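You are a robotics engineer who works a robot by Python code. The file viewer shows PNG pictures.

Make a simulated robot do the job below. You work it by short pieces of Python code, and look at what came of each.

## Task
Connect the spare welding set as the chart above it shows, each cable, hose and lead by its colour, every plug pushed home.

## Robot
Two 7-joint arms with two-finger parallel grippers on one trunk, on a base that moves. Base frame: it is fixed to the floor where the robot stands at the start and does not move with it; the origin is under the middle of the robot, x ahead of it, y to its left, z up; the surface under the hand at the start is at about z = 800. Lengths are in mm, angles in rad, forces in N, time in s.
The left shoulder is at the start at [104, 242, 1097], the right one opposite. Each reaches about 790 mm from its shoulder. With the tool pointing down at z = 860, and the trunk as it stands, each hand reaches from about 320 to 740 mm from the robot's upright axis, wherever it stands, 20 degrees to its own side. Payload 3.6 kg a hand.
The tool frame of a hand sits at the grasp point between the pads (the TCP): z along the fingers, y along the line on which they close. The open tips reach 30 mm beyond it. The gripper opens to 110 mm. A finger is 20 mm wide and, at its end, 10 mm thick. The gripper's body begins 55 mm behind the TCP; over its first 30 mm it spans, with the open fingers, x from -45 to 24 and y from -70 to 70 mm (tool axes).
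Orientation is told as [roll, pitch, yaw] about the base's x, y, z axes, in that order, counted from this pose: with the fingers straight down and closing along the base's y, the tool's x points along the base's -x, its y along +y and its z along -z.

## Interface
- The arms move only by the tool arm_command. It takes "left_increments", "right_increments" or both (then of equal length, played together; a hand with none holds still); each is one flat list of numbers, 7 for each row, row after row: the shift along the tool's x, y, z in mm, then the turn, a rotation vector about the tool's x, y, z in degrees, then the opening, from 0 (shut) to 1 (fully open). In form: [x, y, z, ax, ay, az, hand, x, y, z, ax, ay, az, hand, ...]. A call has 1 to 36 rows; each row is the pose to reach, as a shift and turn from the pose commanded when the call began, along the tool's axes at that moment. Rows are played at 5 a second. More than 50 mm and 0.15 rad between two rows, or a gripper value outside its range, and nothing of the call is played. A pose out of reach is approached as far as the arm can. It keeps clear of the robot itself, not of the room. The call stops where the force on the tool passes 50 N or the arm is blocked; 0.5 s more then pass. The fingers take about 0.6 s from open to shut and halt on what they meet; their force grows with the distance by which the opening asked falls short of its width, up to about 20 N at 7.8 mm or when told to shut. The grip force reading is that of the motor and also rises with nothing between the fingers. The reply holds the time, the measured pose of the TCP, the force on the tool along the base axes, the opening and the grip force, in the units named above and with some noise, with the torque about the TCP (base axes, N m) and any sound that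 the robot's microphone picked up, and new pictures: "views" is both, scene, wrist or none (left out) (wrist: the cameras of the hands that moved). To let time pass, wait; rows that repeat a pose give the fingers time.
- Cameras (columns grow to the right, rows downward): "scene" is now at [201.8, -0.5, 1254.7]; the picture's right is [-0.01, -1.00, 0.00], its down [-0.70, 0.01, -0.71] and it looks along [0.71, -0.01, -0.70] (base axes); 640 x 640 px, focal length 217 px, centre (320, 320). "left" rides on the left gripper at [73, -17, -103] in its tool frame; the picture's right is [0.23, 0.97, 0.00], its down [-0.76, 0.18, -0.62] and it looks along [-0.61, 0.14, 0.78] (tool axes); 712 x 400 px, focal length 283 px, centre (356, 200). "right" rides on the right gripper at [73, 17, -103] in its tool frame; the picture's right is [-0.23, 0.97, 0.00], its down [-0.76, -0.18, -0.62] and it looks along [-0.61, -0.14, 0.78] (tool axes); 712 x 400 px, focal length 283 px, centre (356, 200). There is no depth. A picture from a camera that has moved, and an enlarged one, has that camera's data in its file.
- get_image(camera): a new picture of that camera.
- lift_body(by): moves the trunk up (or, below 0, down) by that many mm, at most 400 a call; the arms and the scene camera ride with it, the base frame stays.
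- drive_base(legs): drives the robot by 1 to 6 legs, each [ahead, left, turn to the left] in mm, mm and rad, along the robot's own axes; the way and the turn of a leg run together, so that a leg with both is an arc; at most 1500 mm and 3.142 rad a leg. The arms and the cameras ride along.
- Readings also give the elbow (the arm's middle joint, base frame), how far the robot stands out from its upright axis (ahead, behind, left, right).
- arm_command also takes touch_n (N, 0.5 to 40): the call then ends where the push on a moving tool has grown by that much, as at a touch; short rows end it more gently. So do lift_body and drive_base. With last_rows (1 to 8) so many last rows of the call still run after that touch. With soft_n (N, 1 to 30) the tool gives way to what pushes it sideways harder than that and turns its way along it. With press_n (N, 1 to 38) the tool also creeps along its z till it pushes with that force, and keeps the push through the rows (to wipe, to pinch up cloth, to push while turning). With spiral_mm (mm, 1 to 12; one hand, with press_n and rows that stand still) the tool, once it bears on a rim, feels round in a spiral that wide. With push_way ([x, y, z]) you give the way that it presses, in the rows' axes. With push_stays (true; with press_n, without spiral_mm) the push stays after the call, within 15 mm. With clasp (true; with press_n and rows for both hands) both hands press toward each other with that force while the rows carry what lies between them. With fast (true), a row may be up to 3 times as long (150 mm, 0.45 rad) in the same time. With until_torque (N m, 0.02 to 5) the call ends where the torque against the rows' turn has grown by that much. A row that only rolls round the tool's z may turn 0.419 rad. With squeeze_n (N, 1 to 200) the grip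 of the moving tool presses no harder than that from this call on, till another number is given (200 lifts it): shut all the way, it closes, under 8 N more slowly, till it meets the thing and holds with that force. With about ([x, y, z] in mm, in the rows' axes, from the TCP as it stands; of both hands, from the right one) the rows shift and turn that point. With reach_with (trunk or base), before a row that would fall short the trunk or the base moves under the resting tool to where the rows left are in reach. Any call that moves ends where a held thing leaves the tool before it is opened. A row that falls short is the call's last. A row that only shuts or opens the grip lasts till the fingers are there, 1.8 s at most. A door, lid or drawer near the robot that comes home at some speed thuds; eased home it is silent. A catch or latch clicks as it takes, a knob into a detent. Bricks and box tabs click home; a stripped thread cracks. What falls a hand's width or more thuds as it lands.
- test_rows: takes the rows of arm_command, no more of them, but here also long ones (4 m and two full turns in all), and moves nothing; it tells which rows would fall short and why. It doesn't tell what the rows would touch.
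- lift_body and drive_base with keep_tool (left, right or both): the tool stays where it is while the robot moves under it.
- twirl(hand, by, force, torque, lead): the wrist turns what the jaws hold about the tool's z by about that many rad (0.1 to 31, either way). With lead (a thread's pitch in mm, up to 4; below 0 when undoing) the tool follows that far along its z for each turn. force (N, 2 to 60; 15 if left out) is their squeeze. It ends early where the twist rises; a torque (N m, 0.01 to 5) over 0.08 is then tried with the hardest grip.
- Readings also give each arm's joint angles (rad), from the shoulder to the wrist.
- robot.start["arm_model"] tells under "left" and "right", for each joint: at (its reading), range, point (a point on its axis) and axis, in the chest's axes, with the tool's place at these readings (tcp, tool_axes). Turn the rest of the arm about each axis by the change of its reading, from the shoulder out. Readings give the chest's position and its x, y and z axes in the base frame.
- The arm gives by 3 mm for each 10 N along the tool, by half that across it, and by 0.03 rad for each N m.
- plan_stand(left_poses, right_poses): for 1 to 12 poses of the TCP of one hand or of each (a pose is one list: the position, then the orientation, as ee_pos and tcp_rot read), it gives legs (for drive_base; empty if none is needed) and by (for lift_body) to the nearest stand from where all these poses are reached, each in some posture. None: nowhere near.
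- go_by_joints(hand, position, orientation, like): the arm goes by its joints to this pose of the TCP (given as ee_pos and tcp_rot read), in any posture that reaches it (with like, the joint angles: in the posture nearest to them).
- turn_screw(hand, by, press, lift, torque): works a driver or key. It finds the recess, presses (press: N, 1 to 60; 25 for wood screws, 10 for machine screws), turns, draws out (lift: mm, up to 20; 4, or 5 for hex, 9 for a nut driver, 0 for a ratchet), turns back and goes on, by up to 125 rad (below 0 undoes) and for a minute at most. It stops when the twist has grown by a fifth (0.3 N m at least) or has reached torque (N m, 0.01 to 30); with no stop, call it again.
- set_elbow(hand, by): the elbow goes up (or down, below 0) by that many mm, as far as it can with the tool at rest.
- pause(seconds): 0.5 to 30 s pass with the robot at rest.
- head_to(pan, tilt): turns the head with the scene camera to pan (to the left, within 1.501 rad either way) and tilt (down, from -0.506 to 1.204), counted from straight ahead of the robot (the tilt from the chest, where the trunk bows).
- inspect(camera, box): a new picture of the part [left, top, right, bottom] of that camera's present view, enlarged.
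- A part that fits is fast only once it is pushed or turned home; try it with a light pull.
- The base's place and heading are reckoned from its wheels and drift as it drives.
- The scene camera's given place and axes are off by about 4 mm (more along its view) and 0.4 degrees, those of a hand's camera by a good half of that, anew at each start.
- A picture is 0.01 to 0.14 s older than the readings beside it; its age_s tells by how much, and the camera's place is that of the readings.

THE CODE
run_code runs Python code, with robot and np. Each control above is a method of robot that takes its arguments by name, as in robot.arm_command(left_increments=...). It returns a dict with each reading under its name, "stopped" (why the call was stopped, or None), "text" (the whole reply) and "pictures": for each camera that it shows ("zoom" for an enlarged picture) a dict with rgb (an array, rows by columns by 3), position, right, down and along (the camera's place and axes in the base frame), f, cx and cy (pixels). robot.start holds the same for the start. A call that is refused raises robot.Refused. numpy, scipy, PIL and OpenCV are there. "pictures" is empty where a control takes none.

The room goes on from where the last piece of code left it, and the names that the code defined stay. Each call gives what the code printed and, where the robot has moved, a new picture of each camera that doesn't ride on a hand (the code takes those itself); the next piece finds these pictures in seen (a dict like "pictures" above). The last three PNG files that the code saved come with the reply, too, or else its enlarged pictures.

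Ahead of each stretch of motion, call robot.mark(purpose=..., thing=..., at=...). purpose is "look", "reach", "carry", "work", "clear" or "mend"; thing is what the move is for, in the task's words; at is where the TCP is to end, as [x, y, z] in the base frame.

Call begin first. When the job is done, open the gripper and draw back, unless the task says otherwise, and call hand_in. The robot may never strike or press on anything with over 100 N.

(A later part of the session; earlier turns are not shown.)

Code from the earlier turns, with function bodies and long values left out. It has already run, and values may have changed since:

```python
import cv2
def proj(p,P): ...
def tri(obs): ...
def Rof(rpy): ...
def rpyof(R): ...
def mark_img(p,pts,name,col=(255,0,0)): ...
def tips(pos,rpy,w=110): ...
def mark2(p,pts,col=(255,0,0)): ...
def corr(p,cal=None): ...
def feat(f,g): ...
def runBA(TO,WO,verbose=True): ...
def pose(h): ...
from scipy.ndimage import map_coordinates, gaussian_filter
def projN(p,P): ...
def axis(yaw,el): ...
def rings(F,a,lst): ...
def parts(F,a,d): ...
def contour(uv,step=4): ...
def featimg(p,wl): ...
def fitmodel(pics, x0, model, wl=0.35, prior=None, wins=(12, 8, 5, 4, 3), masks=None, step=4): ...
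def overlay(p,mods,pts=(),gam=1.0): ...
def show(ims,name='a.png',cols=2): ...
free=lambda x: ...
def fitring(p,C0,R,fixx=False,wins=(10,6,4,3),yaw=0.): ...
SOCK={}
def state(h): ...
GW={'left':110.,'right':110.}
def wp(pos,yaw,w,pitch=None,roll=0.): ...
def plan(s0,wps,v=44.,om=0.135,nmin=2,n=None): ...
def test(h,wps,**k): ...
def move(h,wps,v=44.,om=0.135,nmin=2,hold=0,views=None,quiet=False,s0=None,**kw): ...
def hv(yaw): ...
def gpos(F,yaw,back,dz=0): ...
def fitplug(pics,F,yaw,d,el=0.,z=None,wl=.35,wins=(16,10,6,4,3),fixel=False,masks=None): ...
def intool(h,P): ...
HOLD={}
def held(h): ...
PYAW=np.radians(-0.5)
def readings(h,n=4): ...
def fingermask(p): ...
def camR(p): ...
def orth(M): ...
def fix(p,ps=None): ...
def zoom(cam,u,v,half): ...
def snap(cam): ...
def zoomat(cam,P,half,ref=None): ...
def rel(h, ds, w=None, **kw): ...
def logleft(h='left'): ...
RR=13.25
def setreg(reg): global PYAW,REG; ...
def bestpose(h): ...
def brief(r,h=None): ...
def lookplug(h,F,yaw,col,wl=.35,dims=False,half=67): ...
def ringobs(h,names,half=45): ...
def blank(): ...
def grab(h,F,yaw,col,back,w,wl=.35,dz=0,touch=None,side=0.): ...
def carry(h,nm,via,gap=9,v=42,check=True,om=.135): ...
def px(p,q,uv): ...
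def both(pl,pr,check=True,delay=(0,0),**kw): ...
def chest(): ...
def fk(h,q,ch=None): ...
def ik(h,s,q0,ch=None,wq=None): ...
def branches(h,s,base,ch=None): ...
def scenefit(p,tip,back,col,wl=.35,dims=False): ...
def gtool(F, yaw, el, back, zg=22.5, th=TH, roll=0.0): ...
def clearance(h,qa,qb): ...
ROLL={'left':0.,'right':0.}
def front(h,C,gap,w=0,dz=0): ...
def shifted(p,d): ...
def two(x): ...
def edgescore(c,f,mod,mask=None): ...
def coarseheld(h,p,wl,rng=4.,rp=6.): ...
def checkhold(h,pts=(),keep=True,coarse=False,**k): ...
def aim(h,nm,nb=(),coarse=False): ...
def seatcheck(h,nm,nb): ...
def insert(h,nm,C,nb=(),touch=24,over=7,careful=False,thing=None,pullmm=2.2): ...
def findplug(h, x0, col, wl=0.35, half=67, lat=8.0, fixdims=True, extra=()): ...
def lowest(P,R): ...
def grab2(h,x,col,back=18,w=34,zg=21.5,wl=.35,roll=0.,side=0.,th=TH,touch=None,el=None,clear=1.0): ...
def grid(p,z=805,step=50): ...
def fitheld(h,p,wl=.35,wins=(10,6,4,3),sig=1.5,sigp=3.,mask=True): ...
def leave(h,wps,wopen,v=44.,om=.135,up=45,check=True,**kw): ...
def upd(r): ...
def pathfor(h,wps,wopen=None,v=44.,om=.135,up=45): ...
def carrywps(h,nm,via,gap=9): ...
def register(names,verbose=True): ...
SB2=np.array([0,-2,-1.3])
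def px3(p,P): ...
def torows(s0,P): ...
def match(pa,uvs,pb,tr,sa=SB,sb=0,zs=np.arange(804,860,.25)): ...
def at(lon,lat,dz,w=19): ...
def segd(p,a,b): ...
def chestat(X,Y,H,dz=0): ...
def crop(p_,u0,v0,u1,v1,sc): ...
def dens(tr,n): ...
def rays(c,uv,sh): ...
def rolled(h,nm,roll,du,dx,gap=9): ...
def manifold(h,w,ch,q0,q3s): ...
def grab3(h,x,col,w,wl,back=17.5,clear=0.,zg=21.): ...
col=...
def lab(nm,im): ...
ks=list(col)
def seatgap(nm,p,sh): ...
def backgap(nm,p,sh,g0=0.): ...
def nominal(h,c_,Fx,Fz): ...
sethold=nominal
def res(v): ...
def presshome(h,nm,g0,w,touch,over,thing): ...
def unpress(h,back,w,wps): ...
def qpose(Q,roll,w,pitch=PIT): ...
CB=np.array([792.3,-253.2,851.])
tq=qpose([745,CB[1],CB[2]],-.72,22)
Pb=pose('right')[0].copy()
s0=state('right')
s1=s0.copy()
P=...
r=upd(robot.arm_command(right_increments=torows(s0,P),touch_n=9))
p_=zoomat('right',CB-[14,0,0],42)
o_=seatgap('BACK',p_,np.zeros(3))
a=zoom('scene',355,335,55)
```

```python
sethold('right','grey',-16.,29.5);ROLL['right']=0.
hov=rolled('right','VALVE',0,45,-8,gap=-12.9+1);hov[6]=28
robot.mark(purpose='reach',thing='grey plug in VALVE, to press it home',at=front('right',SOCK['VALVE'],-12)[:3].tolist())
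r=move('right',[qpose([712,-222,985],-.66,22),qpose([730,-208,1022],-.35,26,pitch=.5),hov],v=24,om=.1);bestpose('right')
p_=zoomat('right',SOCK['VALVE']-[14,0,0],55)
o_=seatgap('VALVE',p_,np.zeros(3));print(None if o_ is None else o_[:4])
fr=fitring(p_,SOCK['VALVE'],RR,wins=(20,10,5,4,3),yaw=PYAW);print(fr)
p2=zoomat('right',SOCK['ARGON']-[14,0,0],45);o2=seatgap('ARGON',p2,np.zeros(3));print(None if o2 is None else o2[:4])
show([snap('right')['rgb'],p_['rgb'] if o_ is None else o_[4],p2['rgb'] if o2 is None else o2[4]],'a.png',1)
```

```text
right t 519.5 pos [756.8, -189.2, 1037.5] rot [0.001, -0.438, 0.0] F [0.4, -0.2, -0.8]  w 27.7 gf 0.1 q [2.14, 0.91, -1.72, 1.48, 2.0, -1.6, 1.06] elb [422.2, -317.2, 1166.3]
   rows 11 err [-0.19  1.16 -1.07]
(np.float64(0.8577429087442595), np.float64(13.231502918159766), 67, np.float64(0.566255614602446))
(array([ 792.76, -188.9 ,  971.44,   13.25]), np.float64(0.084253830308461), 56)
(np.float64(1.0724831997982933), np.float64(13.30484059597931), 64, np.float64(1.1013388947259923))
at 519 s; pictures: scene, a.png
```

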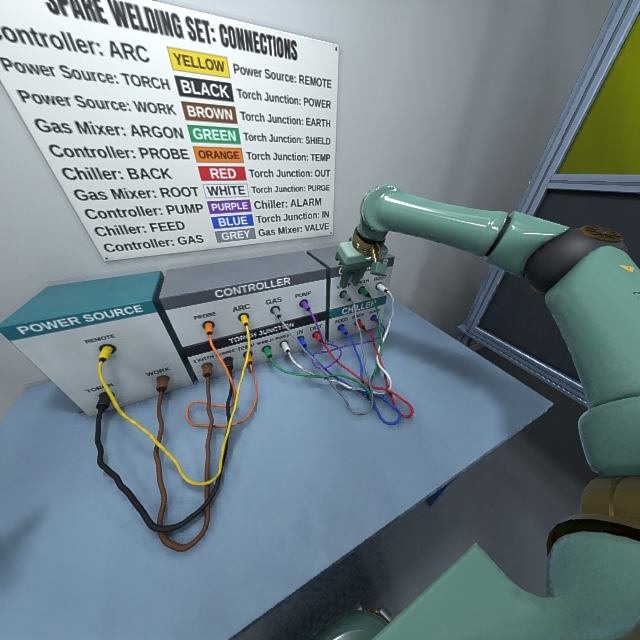

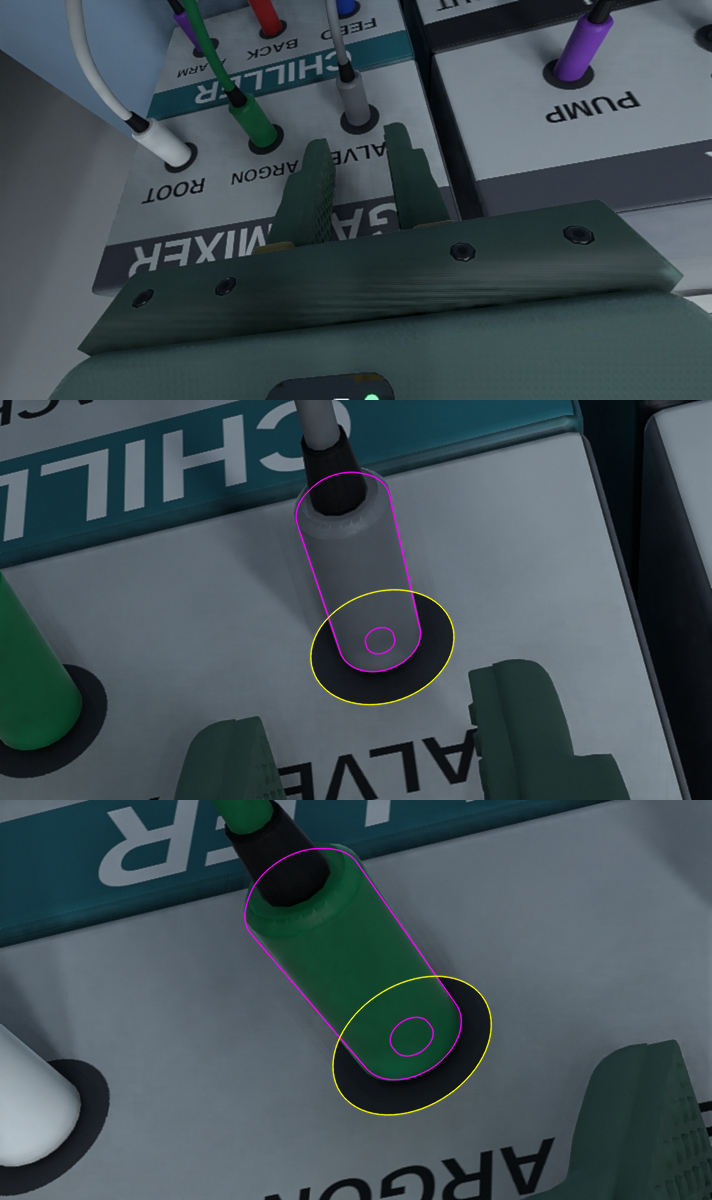

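```python
SOCK['VALVE']=np.array([792.6,-188.9,971.6])
frA=fitring(p2,SOCK['ARGON'],RR,wins=(20,10,5,4,3),yaw=PYAW);print(frA)
r=presshome('right','VALVE',.9,26,18,9,'grey plug in VALVE')
```

```text
(array([ 791.93, -254.67,  972.08,   13.25]), np.float64(0.04966476310807554), 54)
right t 520.6 pos [764.6, -188.4, 990.6] rot [0.001, -0.438, 0.001] F [-0.7, 0.0, 0.7]  w 25.6 gf 0.1 q [2.07, 0.91, -1.76, 1.49, 1.91, -1.47, 1.03] elb [429.1, -319.1, 1147.7]
   rows 4 err [-0.13  0.12 -0.97]
left to go [0.31 0.37 0.09]
right t 521.6 pos [764.3, -188.3, 991.1] rot [-0.002, -0.435, 0.001] F [-2.6, 0.1, 0.6] None M [0.02, 0.06, -0.01] w 13.8 | None []
right t 522.6 pos [765.6, -189.0, 992.3] rot [0.002, -0.424, 0.002] F [-17.6, -0.5, 0.1] None M [0.08, 0.32, 0.04] w 14.0 | None []
coarse [-16.    -0.35  27.5 ] 25.0
held F [-15.97  27.27] pitch 23.7 e 0.37 69
at 523 s; pictures: scene, a.png
```

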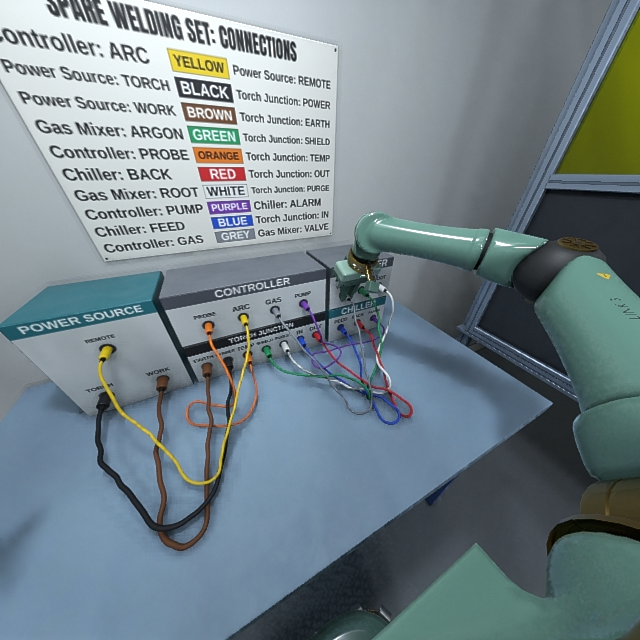

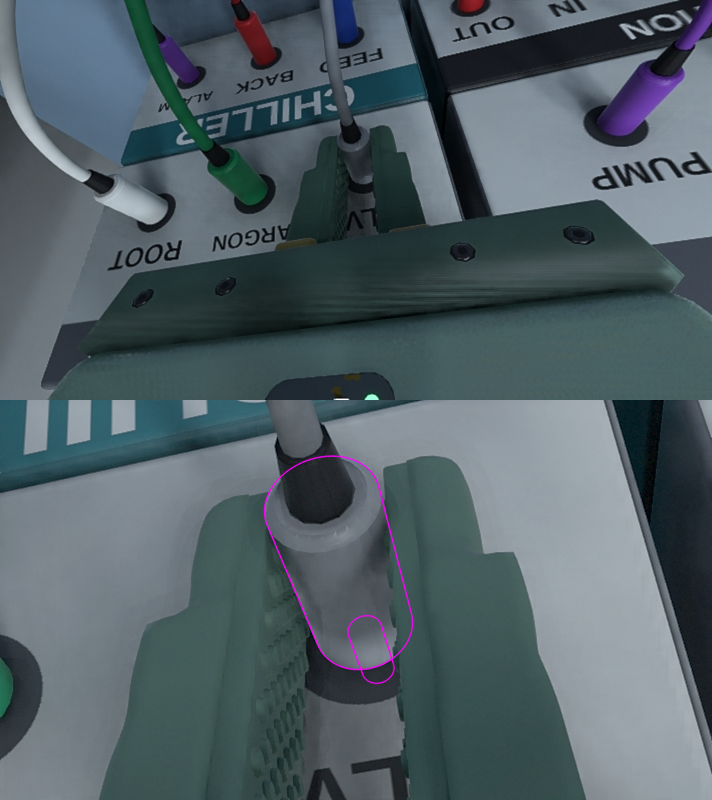

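```python
import inspect as _i
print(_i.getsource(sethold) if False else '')
SOCK['ARGON']=np.array([791.9,-254.7,972.1]); sethold('right','green',-16.,29.); ROLL['right']=0.
hover=rolled('right','ARGON',0,45,-8,gap=-14.7+1); hover[6]=28
print(HOLD['right'], hover, state('right'))
robot.mark(purpose='reach',thing='green plug in ARGON',at=rolled('right','ARGON',0,0,0,gap=-14.7+1)[:3].tolist())
r=unpress('right',6.5,26,[hover])
show([snap('right')['rgb']],'a.png')
```

```text
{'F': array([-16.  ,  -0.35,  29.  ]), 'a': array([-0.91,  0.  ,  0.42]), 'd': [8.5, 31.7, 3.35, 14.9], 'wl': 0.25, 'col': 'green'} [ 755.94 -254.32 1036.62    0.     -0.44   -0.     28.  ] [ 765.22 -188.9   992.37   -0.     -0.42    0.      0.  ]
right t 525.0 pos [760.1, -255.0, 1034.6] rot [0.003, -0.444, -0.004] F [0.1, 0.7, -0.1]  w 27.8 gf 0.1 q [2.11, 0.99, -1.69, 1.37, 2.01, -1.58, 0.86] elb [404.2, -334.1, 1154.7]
at 525 s; pictures: scene, a.png
```

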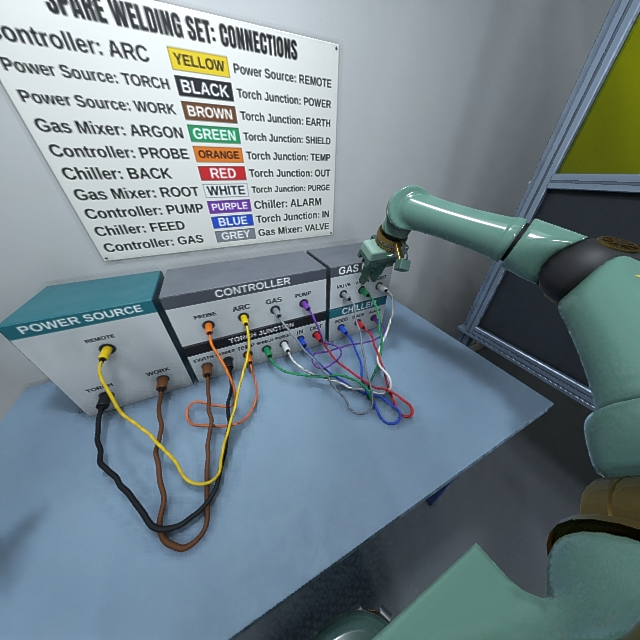

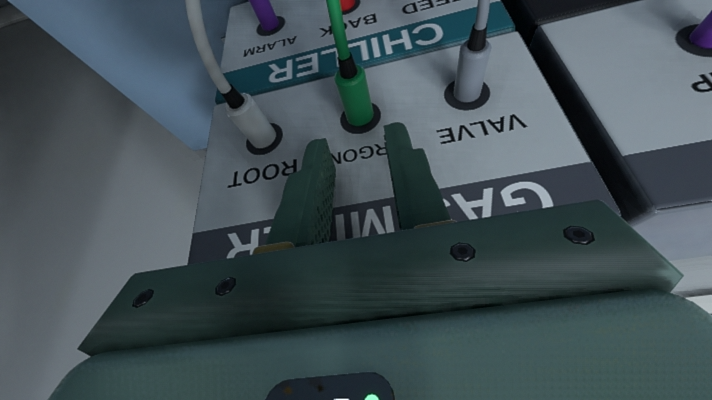

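```python
ims=[]
for nm in ['VALVE','ARGON','ROOT']:
    p=zoomat('right',SOCK[nm]-hv(PYAW)*12,55)
    o=seatgap(nm,p,np.zeros(3))
    print(nm,None if o is None else o[:4])
    ims.append(p['rgb'])
    if o is not None: ims.append(o[4])
show([cv2.resize(i,(500,500)) for i in ims],'a.png',2)
```

```text
VALVE (np.float64(-0.5055059456806337), np.float64(13.292691064721932), 67, np.float64(1.0189836193050477))
ARGON (np.float64(0.9624368708721226), np.float64(13.301889306146535), 63, np.float64(0.5446607482378738))
ROOT (np.float64(-0.10574224152546938), np.float64(13.415328307310011), 64, np.float64(0.8605477262728916))
at 525 s; pictures: a.png
```

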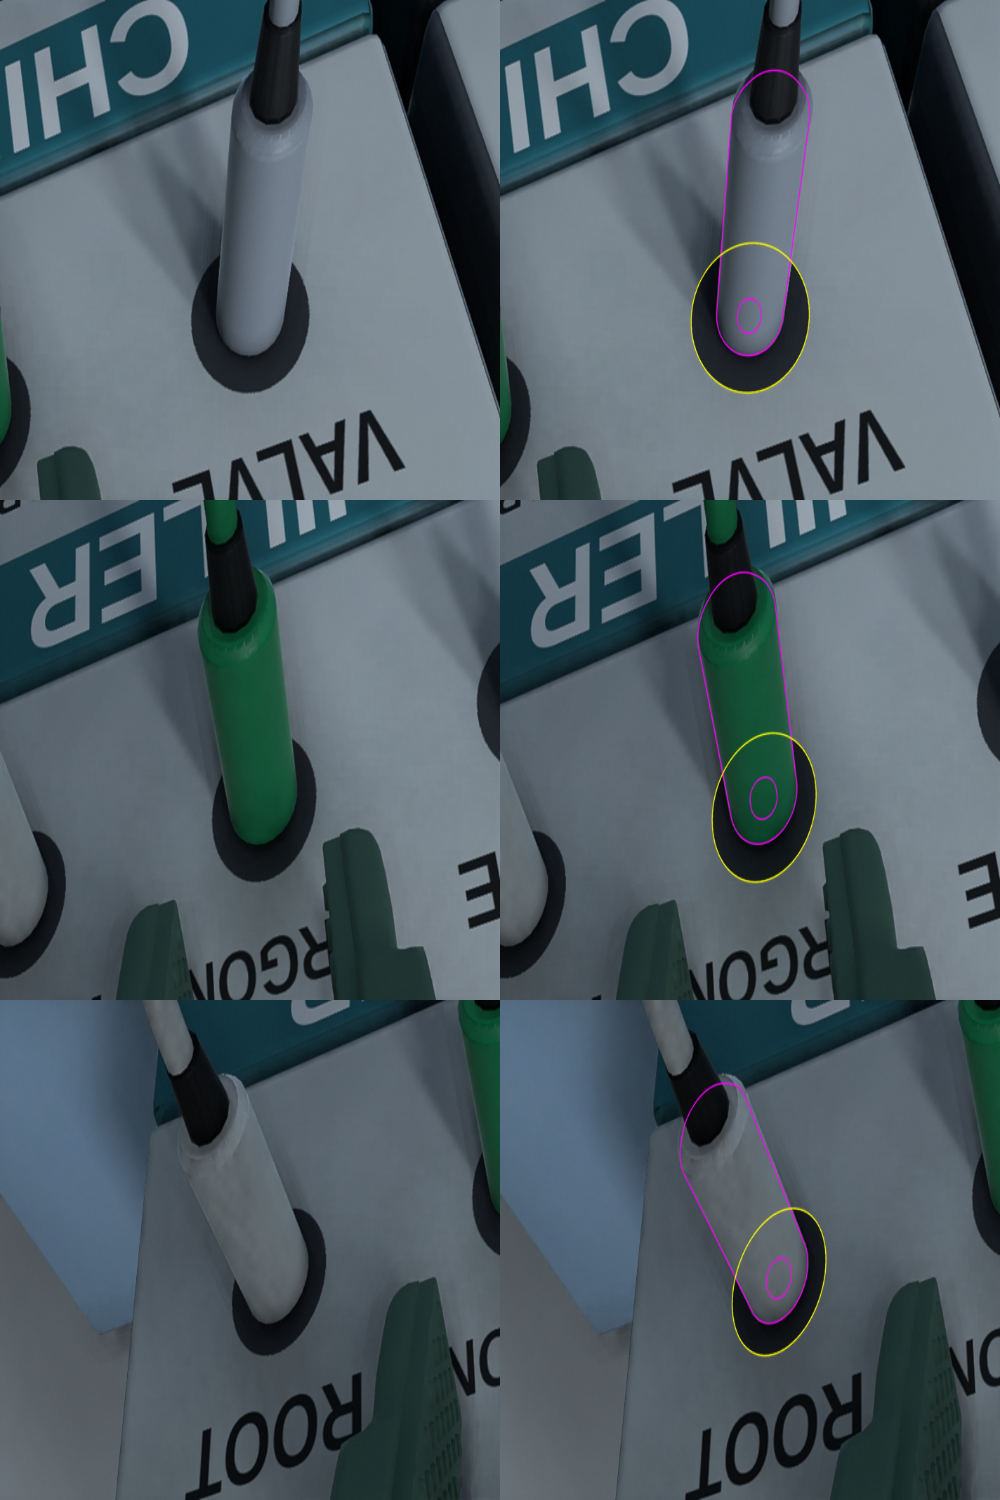

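```python
r=presshome('right','ARGON',1.,28,18,9,'green plug in ARGON')
```

```text
right t 526.3 pos [766.4, -254.3, 992.9] rot [-0.001, -0.439, 0.001] F [0.0, 0.3, 0.0]  w 27.8 gf 0.0 q [2.04, 0.99, -1.72, 1.38, 1.94, -1.46, 0.83] elb [407.4, -337.3, 1140.9]
   rows 4 err [2.26 0.02 1.28]
left to go [-2.2   0.42 -1.25]
right t 527.0 pos [764.2, -253.3, 991.8] rot [-0.001, -0.439, -0.001] F [0.5, -0.7, -0.2] None M [-0.02, -0.03, -0.03] w 15.7 | None []
right t 528.6 pos [765.1, -254.7, 992.7] rot [-0.001, -0.425, -0.001] F [-7.1, -0.3, 1.0] None M [-0.02, 0.16, -0.1] w 15.7 | stopped in row 5 (right hand): the force on the tool changed by as much as was asked; the commanded pose now lies on the row's line, as far along as the tool got []
coarse [-15.    -0.35  31.  ] 28.0
held F [-15.07  30.59] pitch 28.0 e 1.07 86
at 529 s; pictures: scene, a.png
```

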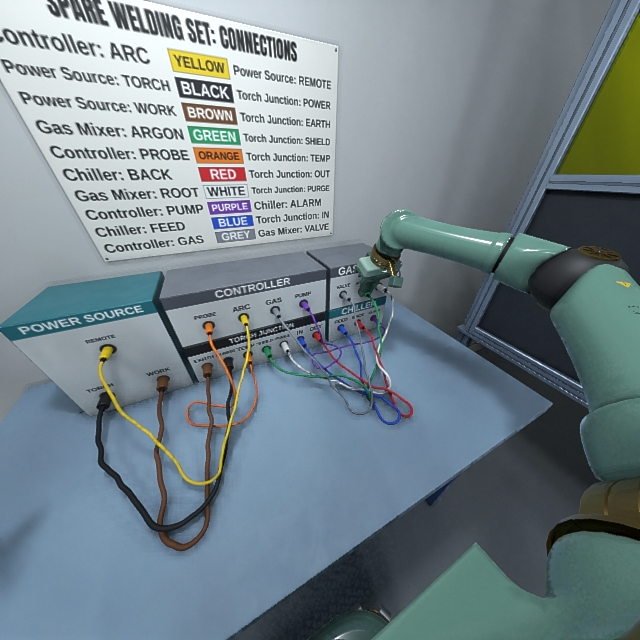

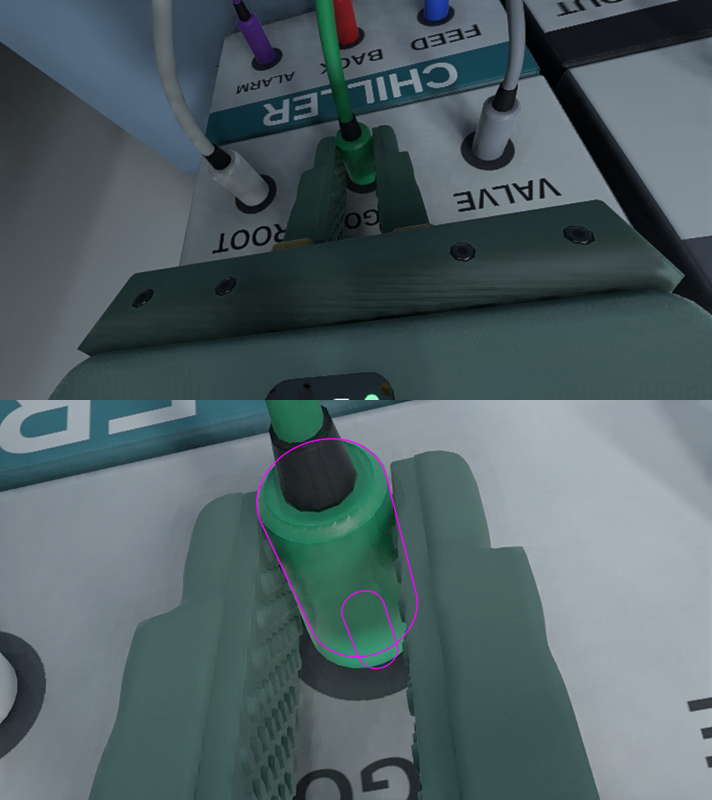

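```python
p=zoomat('right',SOCK['ARGON']-hv(PYAW)*12,45)
c=corr(p);ax_=hv(PYAW);ey_=hv(PYAW+np.pi/2);ez=np.array([0,0,1.])
o=seatgap('ARGON',p,np.zeros(3));print(None if o is None else o[:4])
# ring top edge vs plug face top edge along the vertical line through socket centre
L=gaussian_filter(p['rgb'].astype(float),(1,1,0))
for dy in (-2,0,2):
    s_=np.arange(3,18,.05);uv=projN(c,SOCK['ARGON']+ey_*dy+np.outer(s_,ez))
    pr=np.stack([map_coordinates(L[...,k],[uv[:,1],uv[:,0]],order=1) for k in range(3)],1)
    g=np.gradient(pr[:,1]-pr[:,0]);g2=np.gradient(pr[:,0])
    print(dy,'plug edge',s_[np.argmin(g)],'ring edge',s_[s_>s_[np.argmin(g)]+1.5][np.argmax(g2[s_>s_[np.argmin(g)]+1.5])])
print(c['position'] if 'position' in c else c)
show([p['rgb']]+([o[4]] if o is not None else []),'a.png')
```

```text
(np.float64(0.8377684936555848), np.float64(13.104457710290692), 20, np.float64(0.6105647290098055))
-2 plug edge 8.39999999999998 ring edge 14.14999999999996
0 plug edge 8.64999999999998 ring edge 14.29999999999996
2 plug edge 8.49999999999998 ring edge 14.14999999999996
[ 659.17 -239.36 1059.49]
at 529 s; pictures: a.png
```

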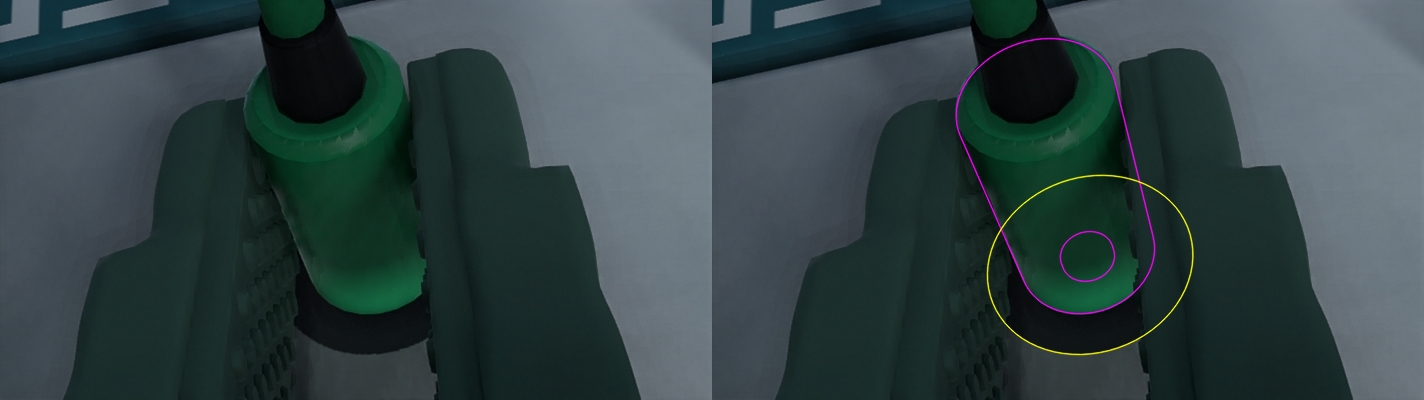

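```python
p0=pose('right')[0].copy()
robot.mark(purpose='work',thing='press home: green plug in ARGON',at=(p0+hv(PYAW)*1).tolist())
r=rel('right',[hv(PYAW)*k_+np.array([0,0,.06*k_]) for k_ in (2,4,6,7.5)],touch_n=20);bestpose('right')
p=zoomat('right',SOCK['ARGON']-hv(PYAW)*12,45)
c=corr(p)
o=seatgap('ARGON',p,np.zeros(3));print(None if o is None else o[:4])
L=gaussian_filter(p['rgb'].astype(float),(1,1,0))
for dy in (-2,0,2):
    s_=np.arange(3,18,.05);uv=projN(c,SOCK['ARGON']+ey_*dy+np.outer(s_,ez))
    pr=np.stack([map_coordinates(L[...,k],[uv[:,1],uv[:,0]],order=1) for k in range(3)],1)
    g=np.gradient(pr[:,1]-pr[:,0]);g2=np.gradient(pr[:,0])
    print(dy,'plug edge',s_[np.argmin(g)],'ring edge',s_[s_>s_[np.argmin(g)]+1.5][np.argmax(g2[s_>s_[np.argmin(g)]+1.5])])
show([p['rgb']]+([o[4]] if o is not None else []),'a.png')
```

```text
right t 529.6 pos [765.3, -254.7, 992.9] rot [-0.001, -0.419, 0.0] F [-25.7, 1.6, -0.1] None M [0.02, 0.68, 0.04] w 15.7 | None []
(np.float64(0.5917868645874403), np.float64(13.154742923080708), 19, np.float64(0.5741912399016016))
-2 plug edge 8.59999999999998 ring edge 14.249999999999961
0 plug edge 8.69999999999998 ring edge 14.349999999999959
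2 plug edge 8.39999999999998 ring edge 14.09999999999996
at 530 s; pictures: scene, a.png
```

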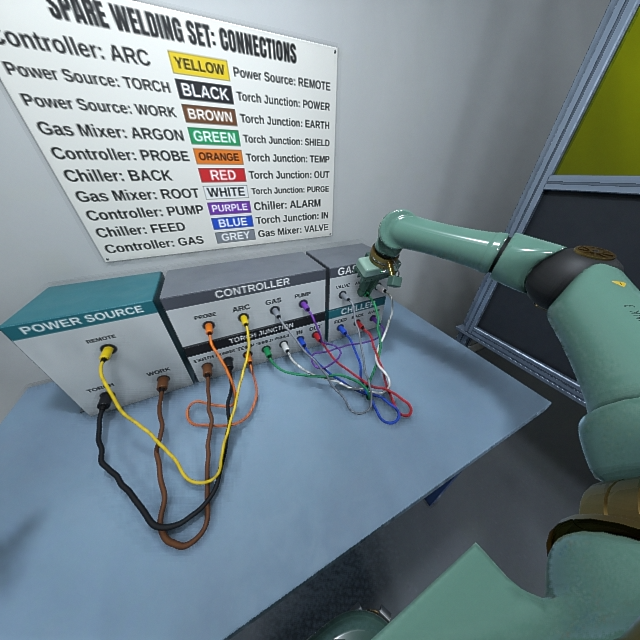

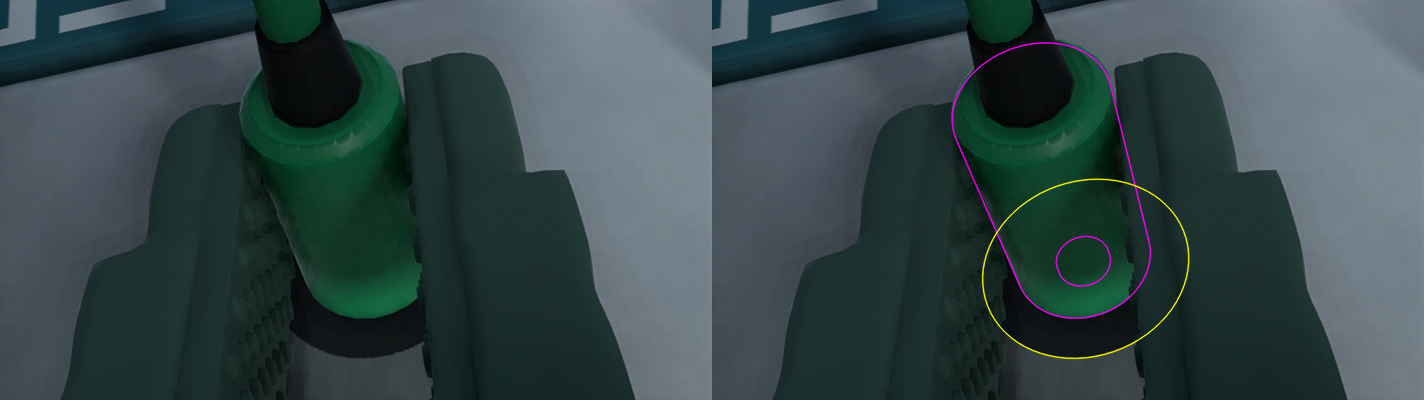

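```python
wps=[wp([680,-200,1085],0,34), wp([585,-150,1130],0,40,pitch=.5)]
s0=state('right');R=Rof(s0[3:6]);s1=s0.copy();s1[:3]-=hv(PYAW)*9.5;s2=s1.copy();s2[6]=28;a=s2.copy();a[:3]-=R[:,2]*45
P=np.vstack([(s0+s1)/2,s1,s2,plan(s2,[a]+wps,40)])
t=robot.test_rows(right_increments=torows(s0,P));print(t['text'][:600]);print(np.round(P,2))
```

```text
every row is in reach
[[ 760.1  -254.74  992.95   -0.     -0.42   -0.      0.  ]
 [ 755.35 -254.73  992.95   -0.     -0.42   -0.      0.  ]
 [ 755.35 -254.73  992.95   -0.     -0.42   -0.     28.  ]
 [ 750.27 -254.72 1007.25   -0.     -0.42   -0.     28.  ]
 [ 734.66 -254.27 1037.47   -0.     -0.42   -0.     28.03]
 [ 710.66 -232.57 1062.79   -0.     -0.42   -0.     30.38]
 [ 685.75 -204.65 1081.19   -0.     -0.43   -0.     33.47]
 [ 655.05 -183.59 1099.96    0.     -0.45    0.     35.91]
 [ 621.3  -165.39 1116.39    0.     -0.47    0.     38.08]
 [ 595.13 -153.9  1126.59    0.     -0.49    0.     39.5 ]
 [ 585.   -150.   1130.      0.     -0.5     0.     40.  ]]
at 530 s; pictures: scene
```

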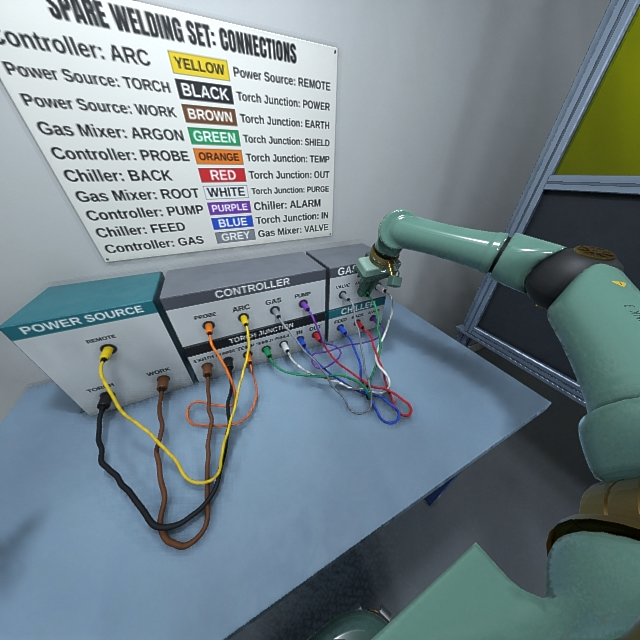

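```python
robot.mark(purpose='clear',thing='green plug in ARGON',at=[585.,-150.,1130.])
r=unpress('right',9.5,28,wps)
show([snap('right')['rgb'],snap('left')['rgb']],'a.png',1)
```

```text
right t 532.8 pos [591.2, -148.8, 1126.6] rot [-0.001, -0.525, 0.0] F [-0.2, 1.1, 0.0]  w 40.0 gf 0.0 q [2.55, 1.17, -1.73, 2.13, 2.28, -1.9, 1.56] elb [328.6, -365.0, 1195.3]
at 533 s; pictures: scene, a.png
```

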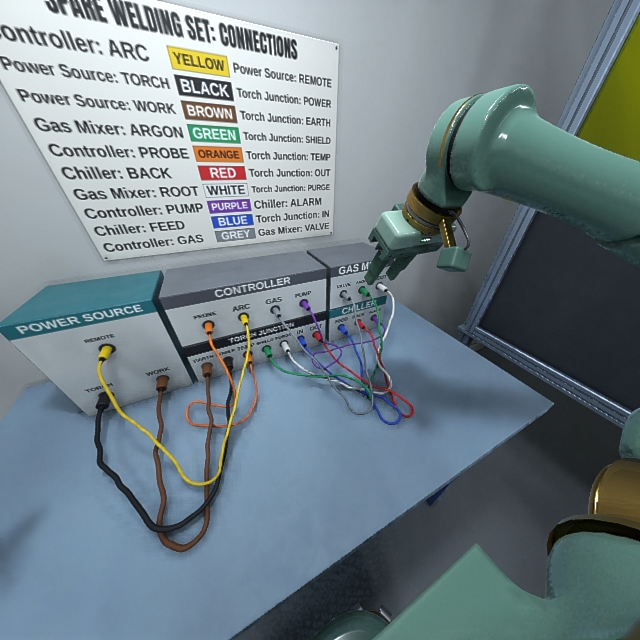

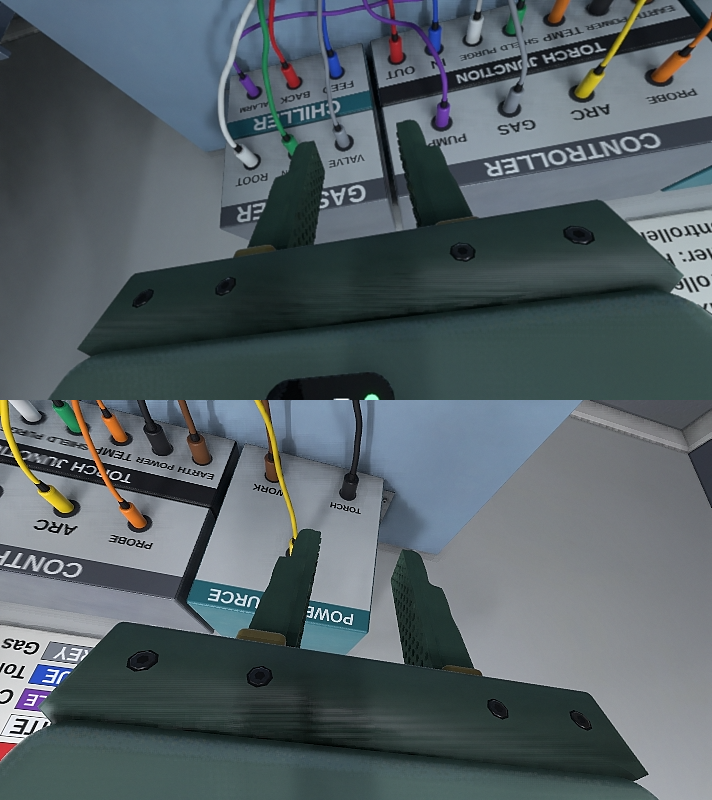

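```python
ref=snap('scene');ims=[];res_={}
for nm in ks:
    u,v=proj(corr(ref),SOCK[nm]-SB2-hv(PYAW)*10)
    dist=np.linalg.norm(SOCK[nm]-np.array(ref['position']))
    p=zoom('scene',u,v,20)
    try:
        if col[nm]=='black':
            o=backgap(nm,p,SB2);g_=o[0];e_=o[1]
        else:
            o=seatgap(nm,p,SB2);g_=o[0];e_=o[3]
    except Exception as ex:
        g_=np.nan;e_=np.nan
    res_[nm]=(round(float(g_),1),round(float(e_),2));ims.append(lab(nm+' '+col[nm],p['rgb']))
print(res_)
show(ims,'a.png',5)
p=zoom('scene',180,135,170);show([p['rgb']],'b.png')
p=zoom('scene',250,390,180);show([p['rgb']],'c.png')
```

```text
{'TORCH': (nan, nan), 'REMOTE': (-0.1, 0.5), 'WORK': (0.4, 0.47), 'EARTH': (0.2, 0.16), 'PROBE': (0.1, 0.1), 'POWER': (0.4, 0.66), 'TEMP': (0.6, 0.53), 'ARC': (0.5, 0.06), 'SHIELD': (-0.0, 0.54), 'GAS': (0.3, 0.45), 'PURGE': (0.2, 0.41), 'IN': (0.3, 0.58), 'PUMP': (0.1, 0.15), 'OUT': (-0.0, 0.62), 'FEED': (0.2, 0.6), 'VALVE': (-0.2, 0.48), 'BACK': (-0.6, 0.59), 'ARGON': (-0.2, 0.64), 'ALARM': (-0.3, 0.63), 'ROOT': (-0.2, 0.6)}
at 533 s; pictures: a.png, b.png, c.png
```

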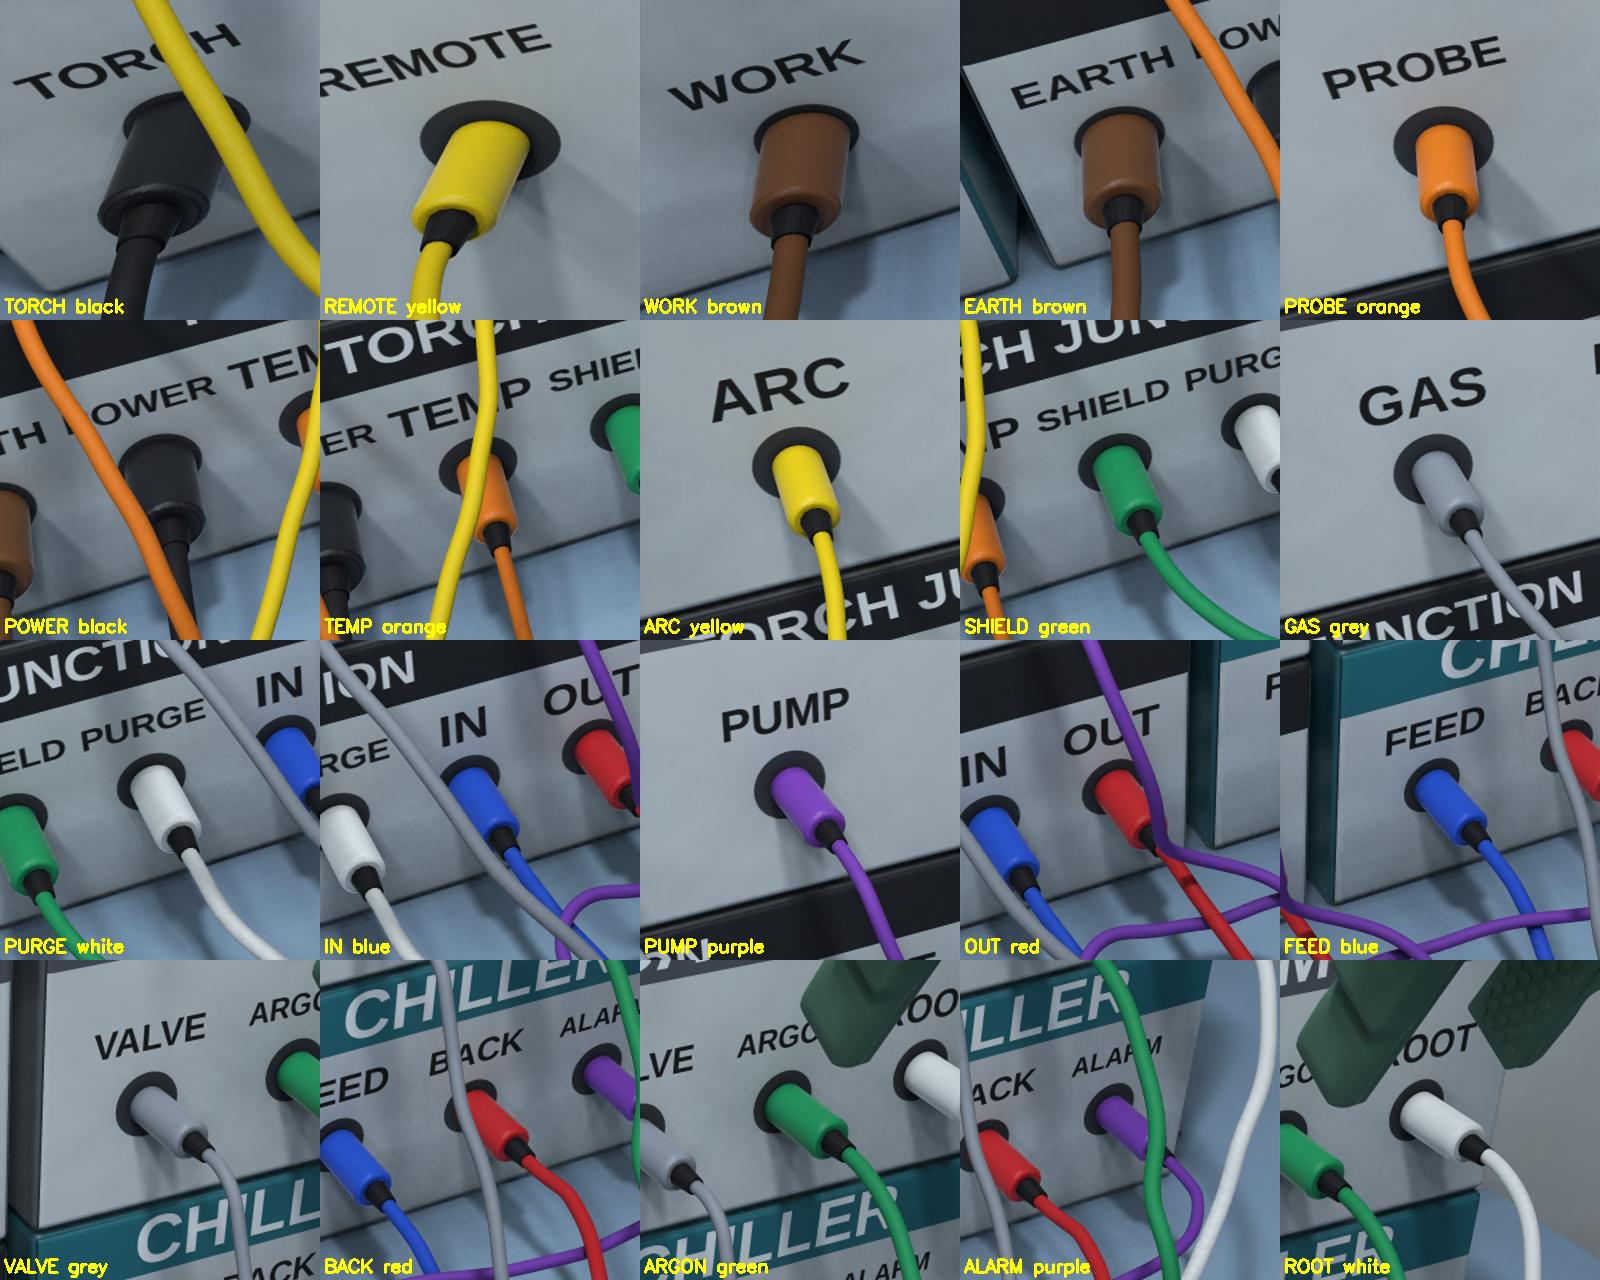

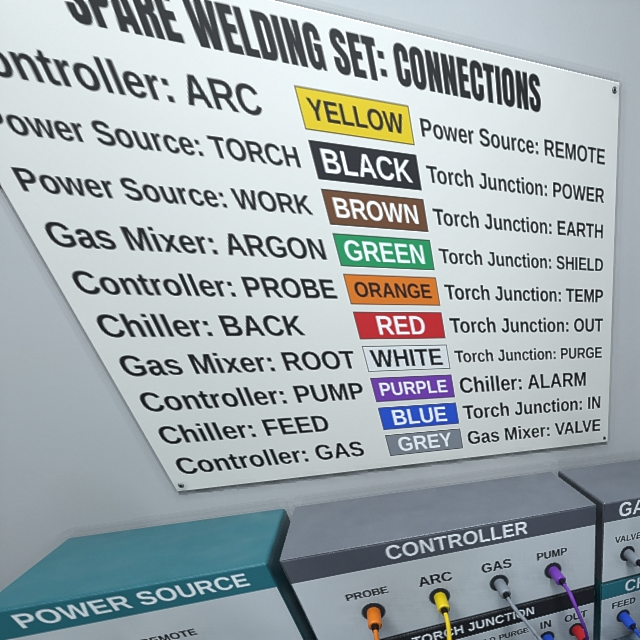

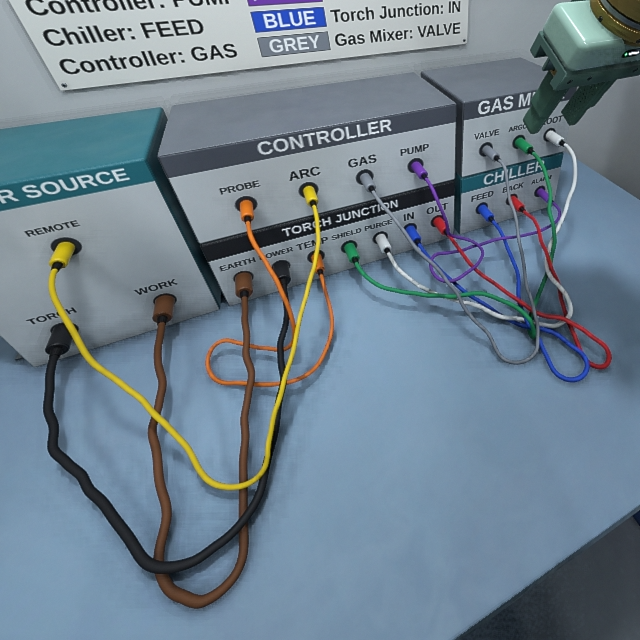

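```python
ims=[]
for nm in ['TORCH','POWER']:
    p=zoomat('left',SOCK[nm]-hv(PYAW)*14,34)
    try:
        o=backgap(nm,p,np.zeros(3));print(nm,o[:3]);ims+= [p['rgb'],o[3]]
    except Exception as ex:
        print(nm,ex);ims+=[p['rgb'],p['rgb']]
show(ims,'a.png',2)
```

```text
TORCH (np.float64(-0.012940413138974339), np.float64(0.4945588715369016), 73)
POWER (np.float64(0.6027852007746493), np.float64(0.5246695050312782), 106)
at 533 s; pictures: a.png
```

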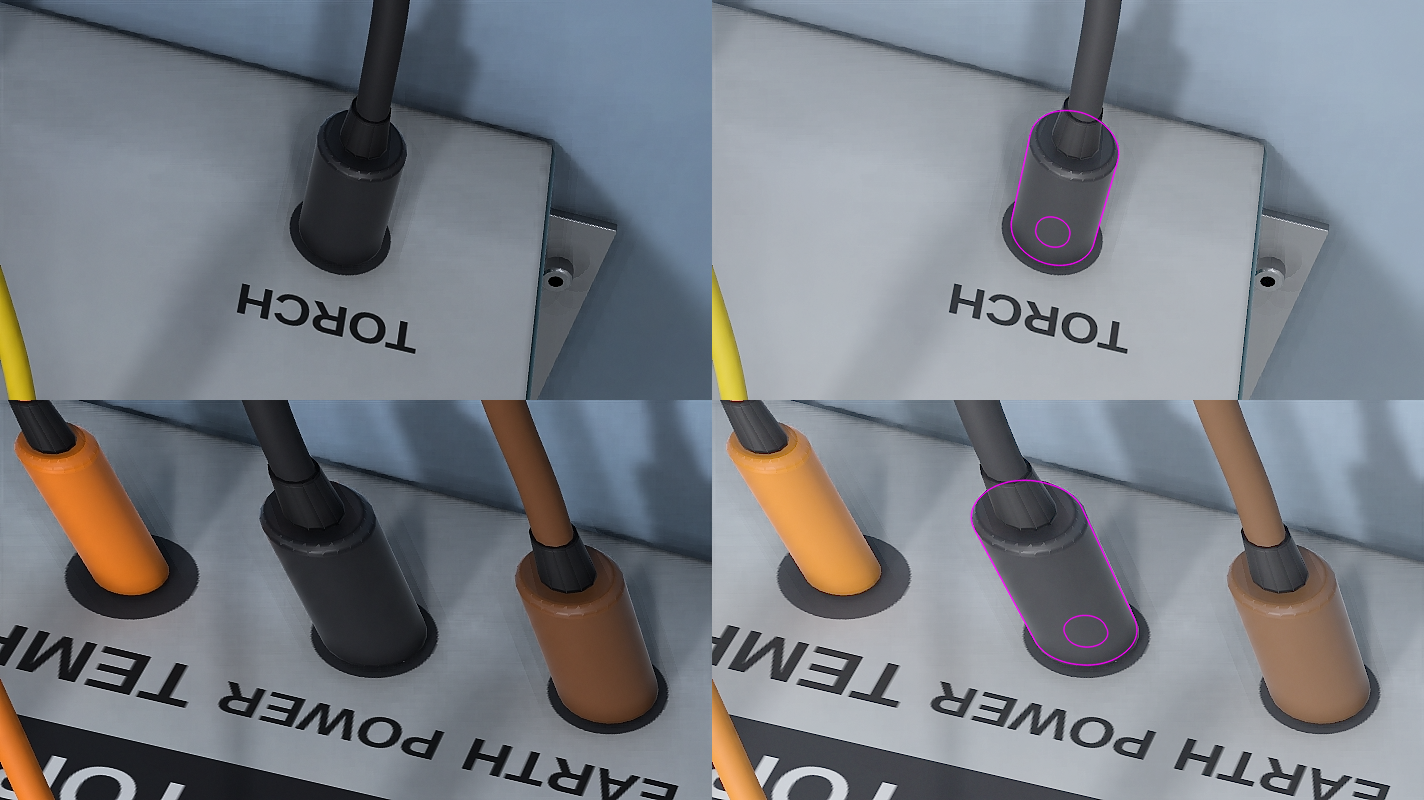

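Request:
hand_in()

```text
Handed in.
```

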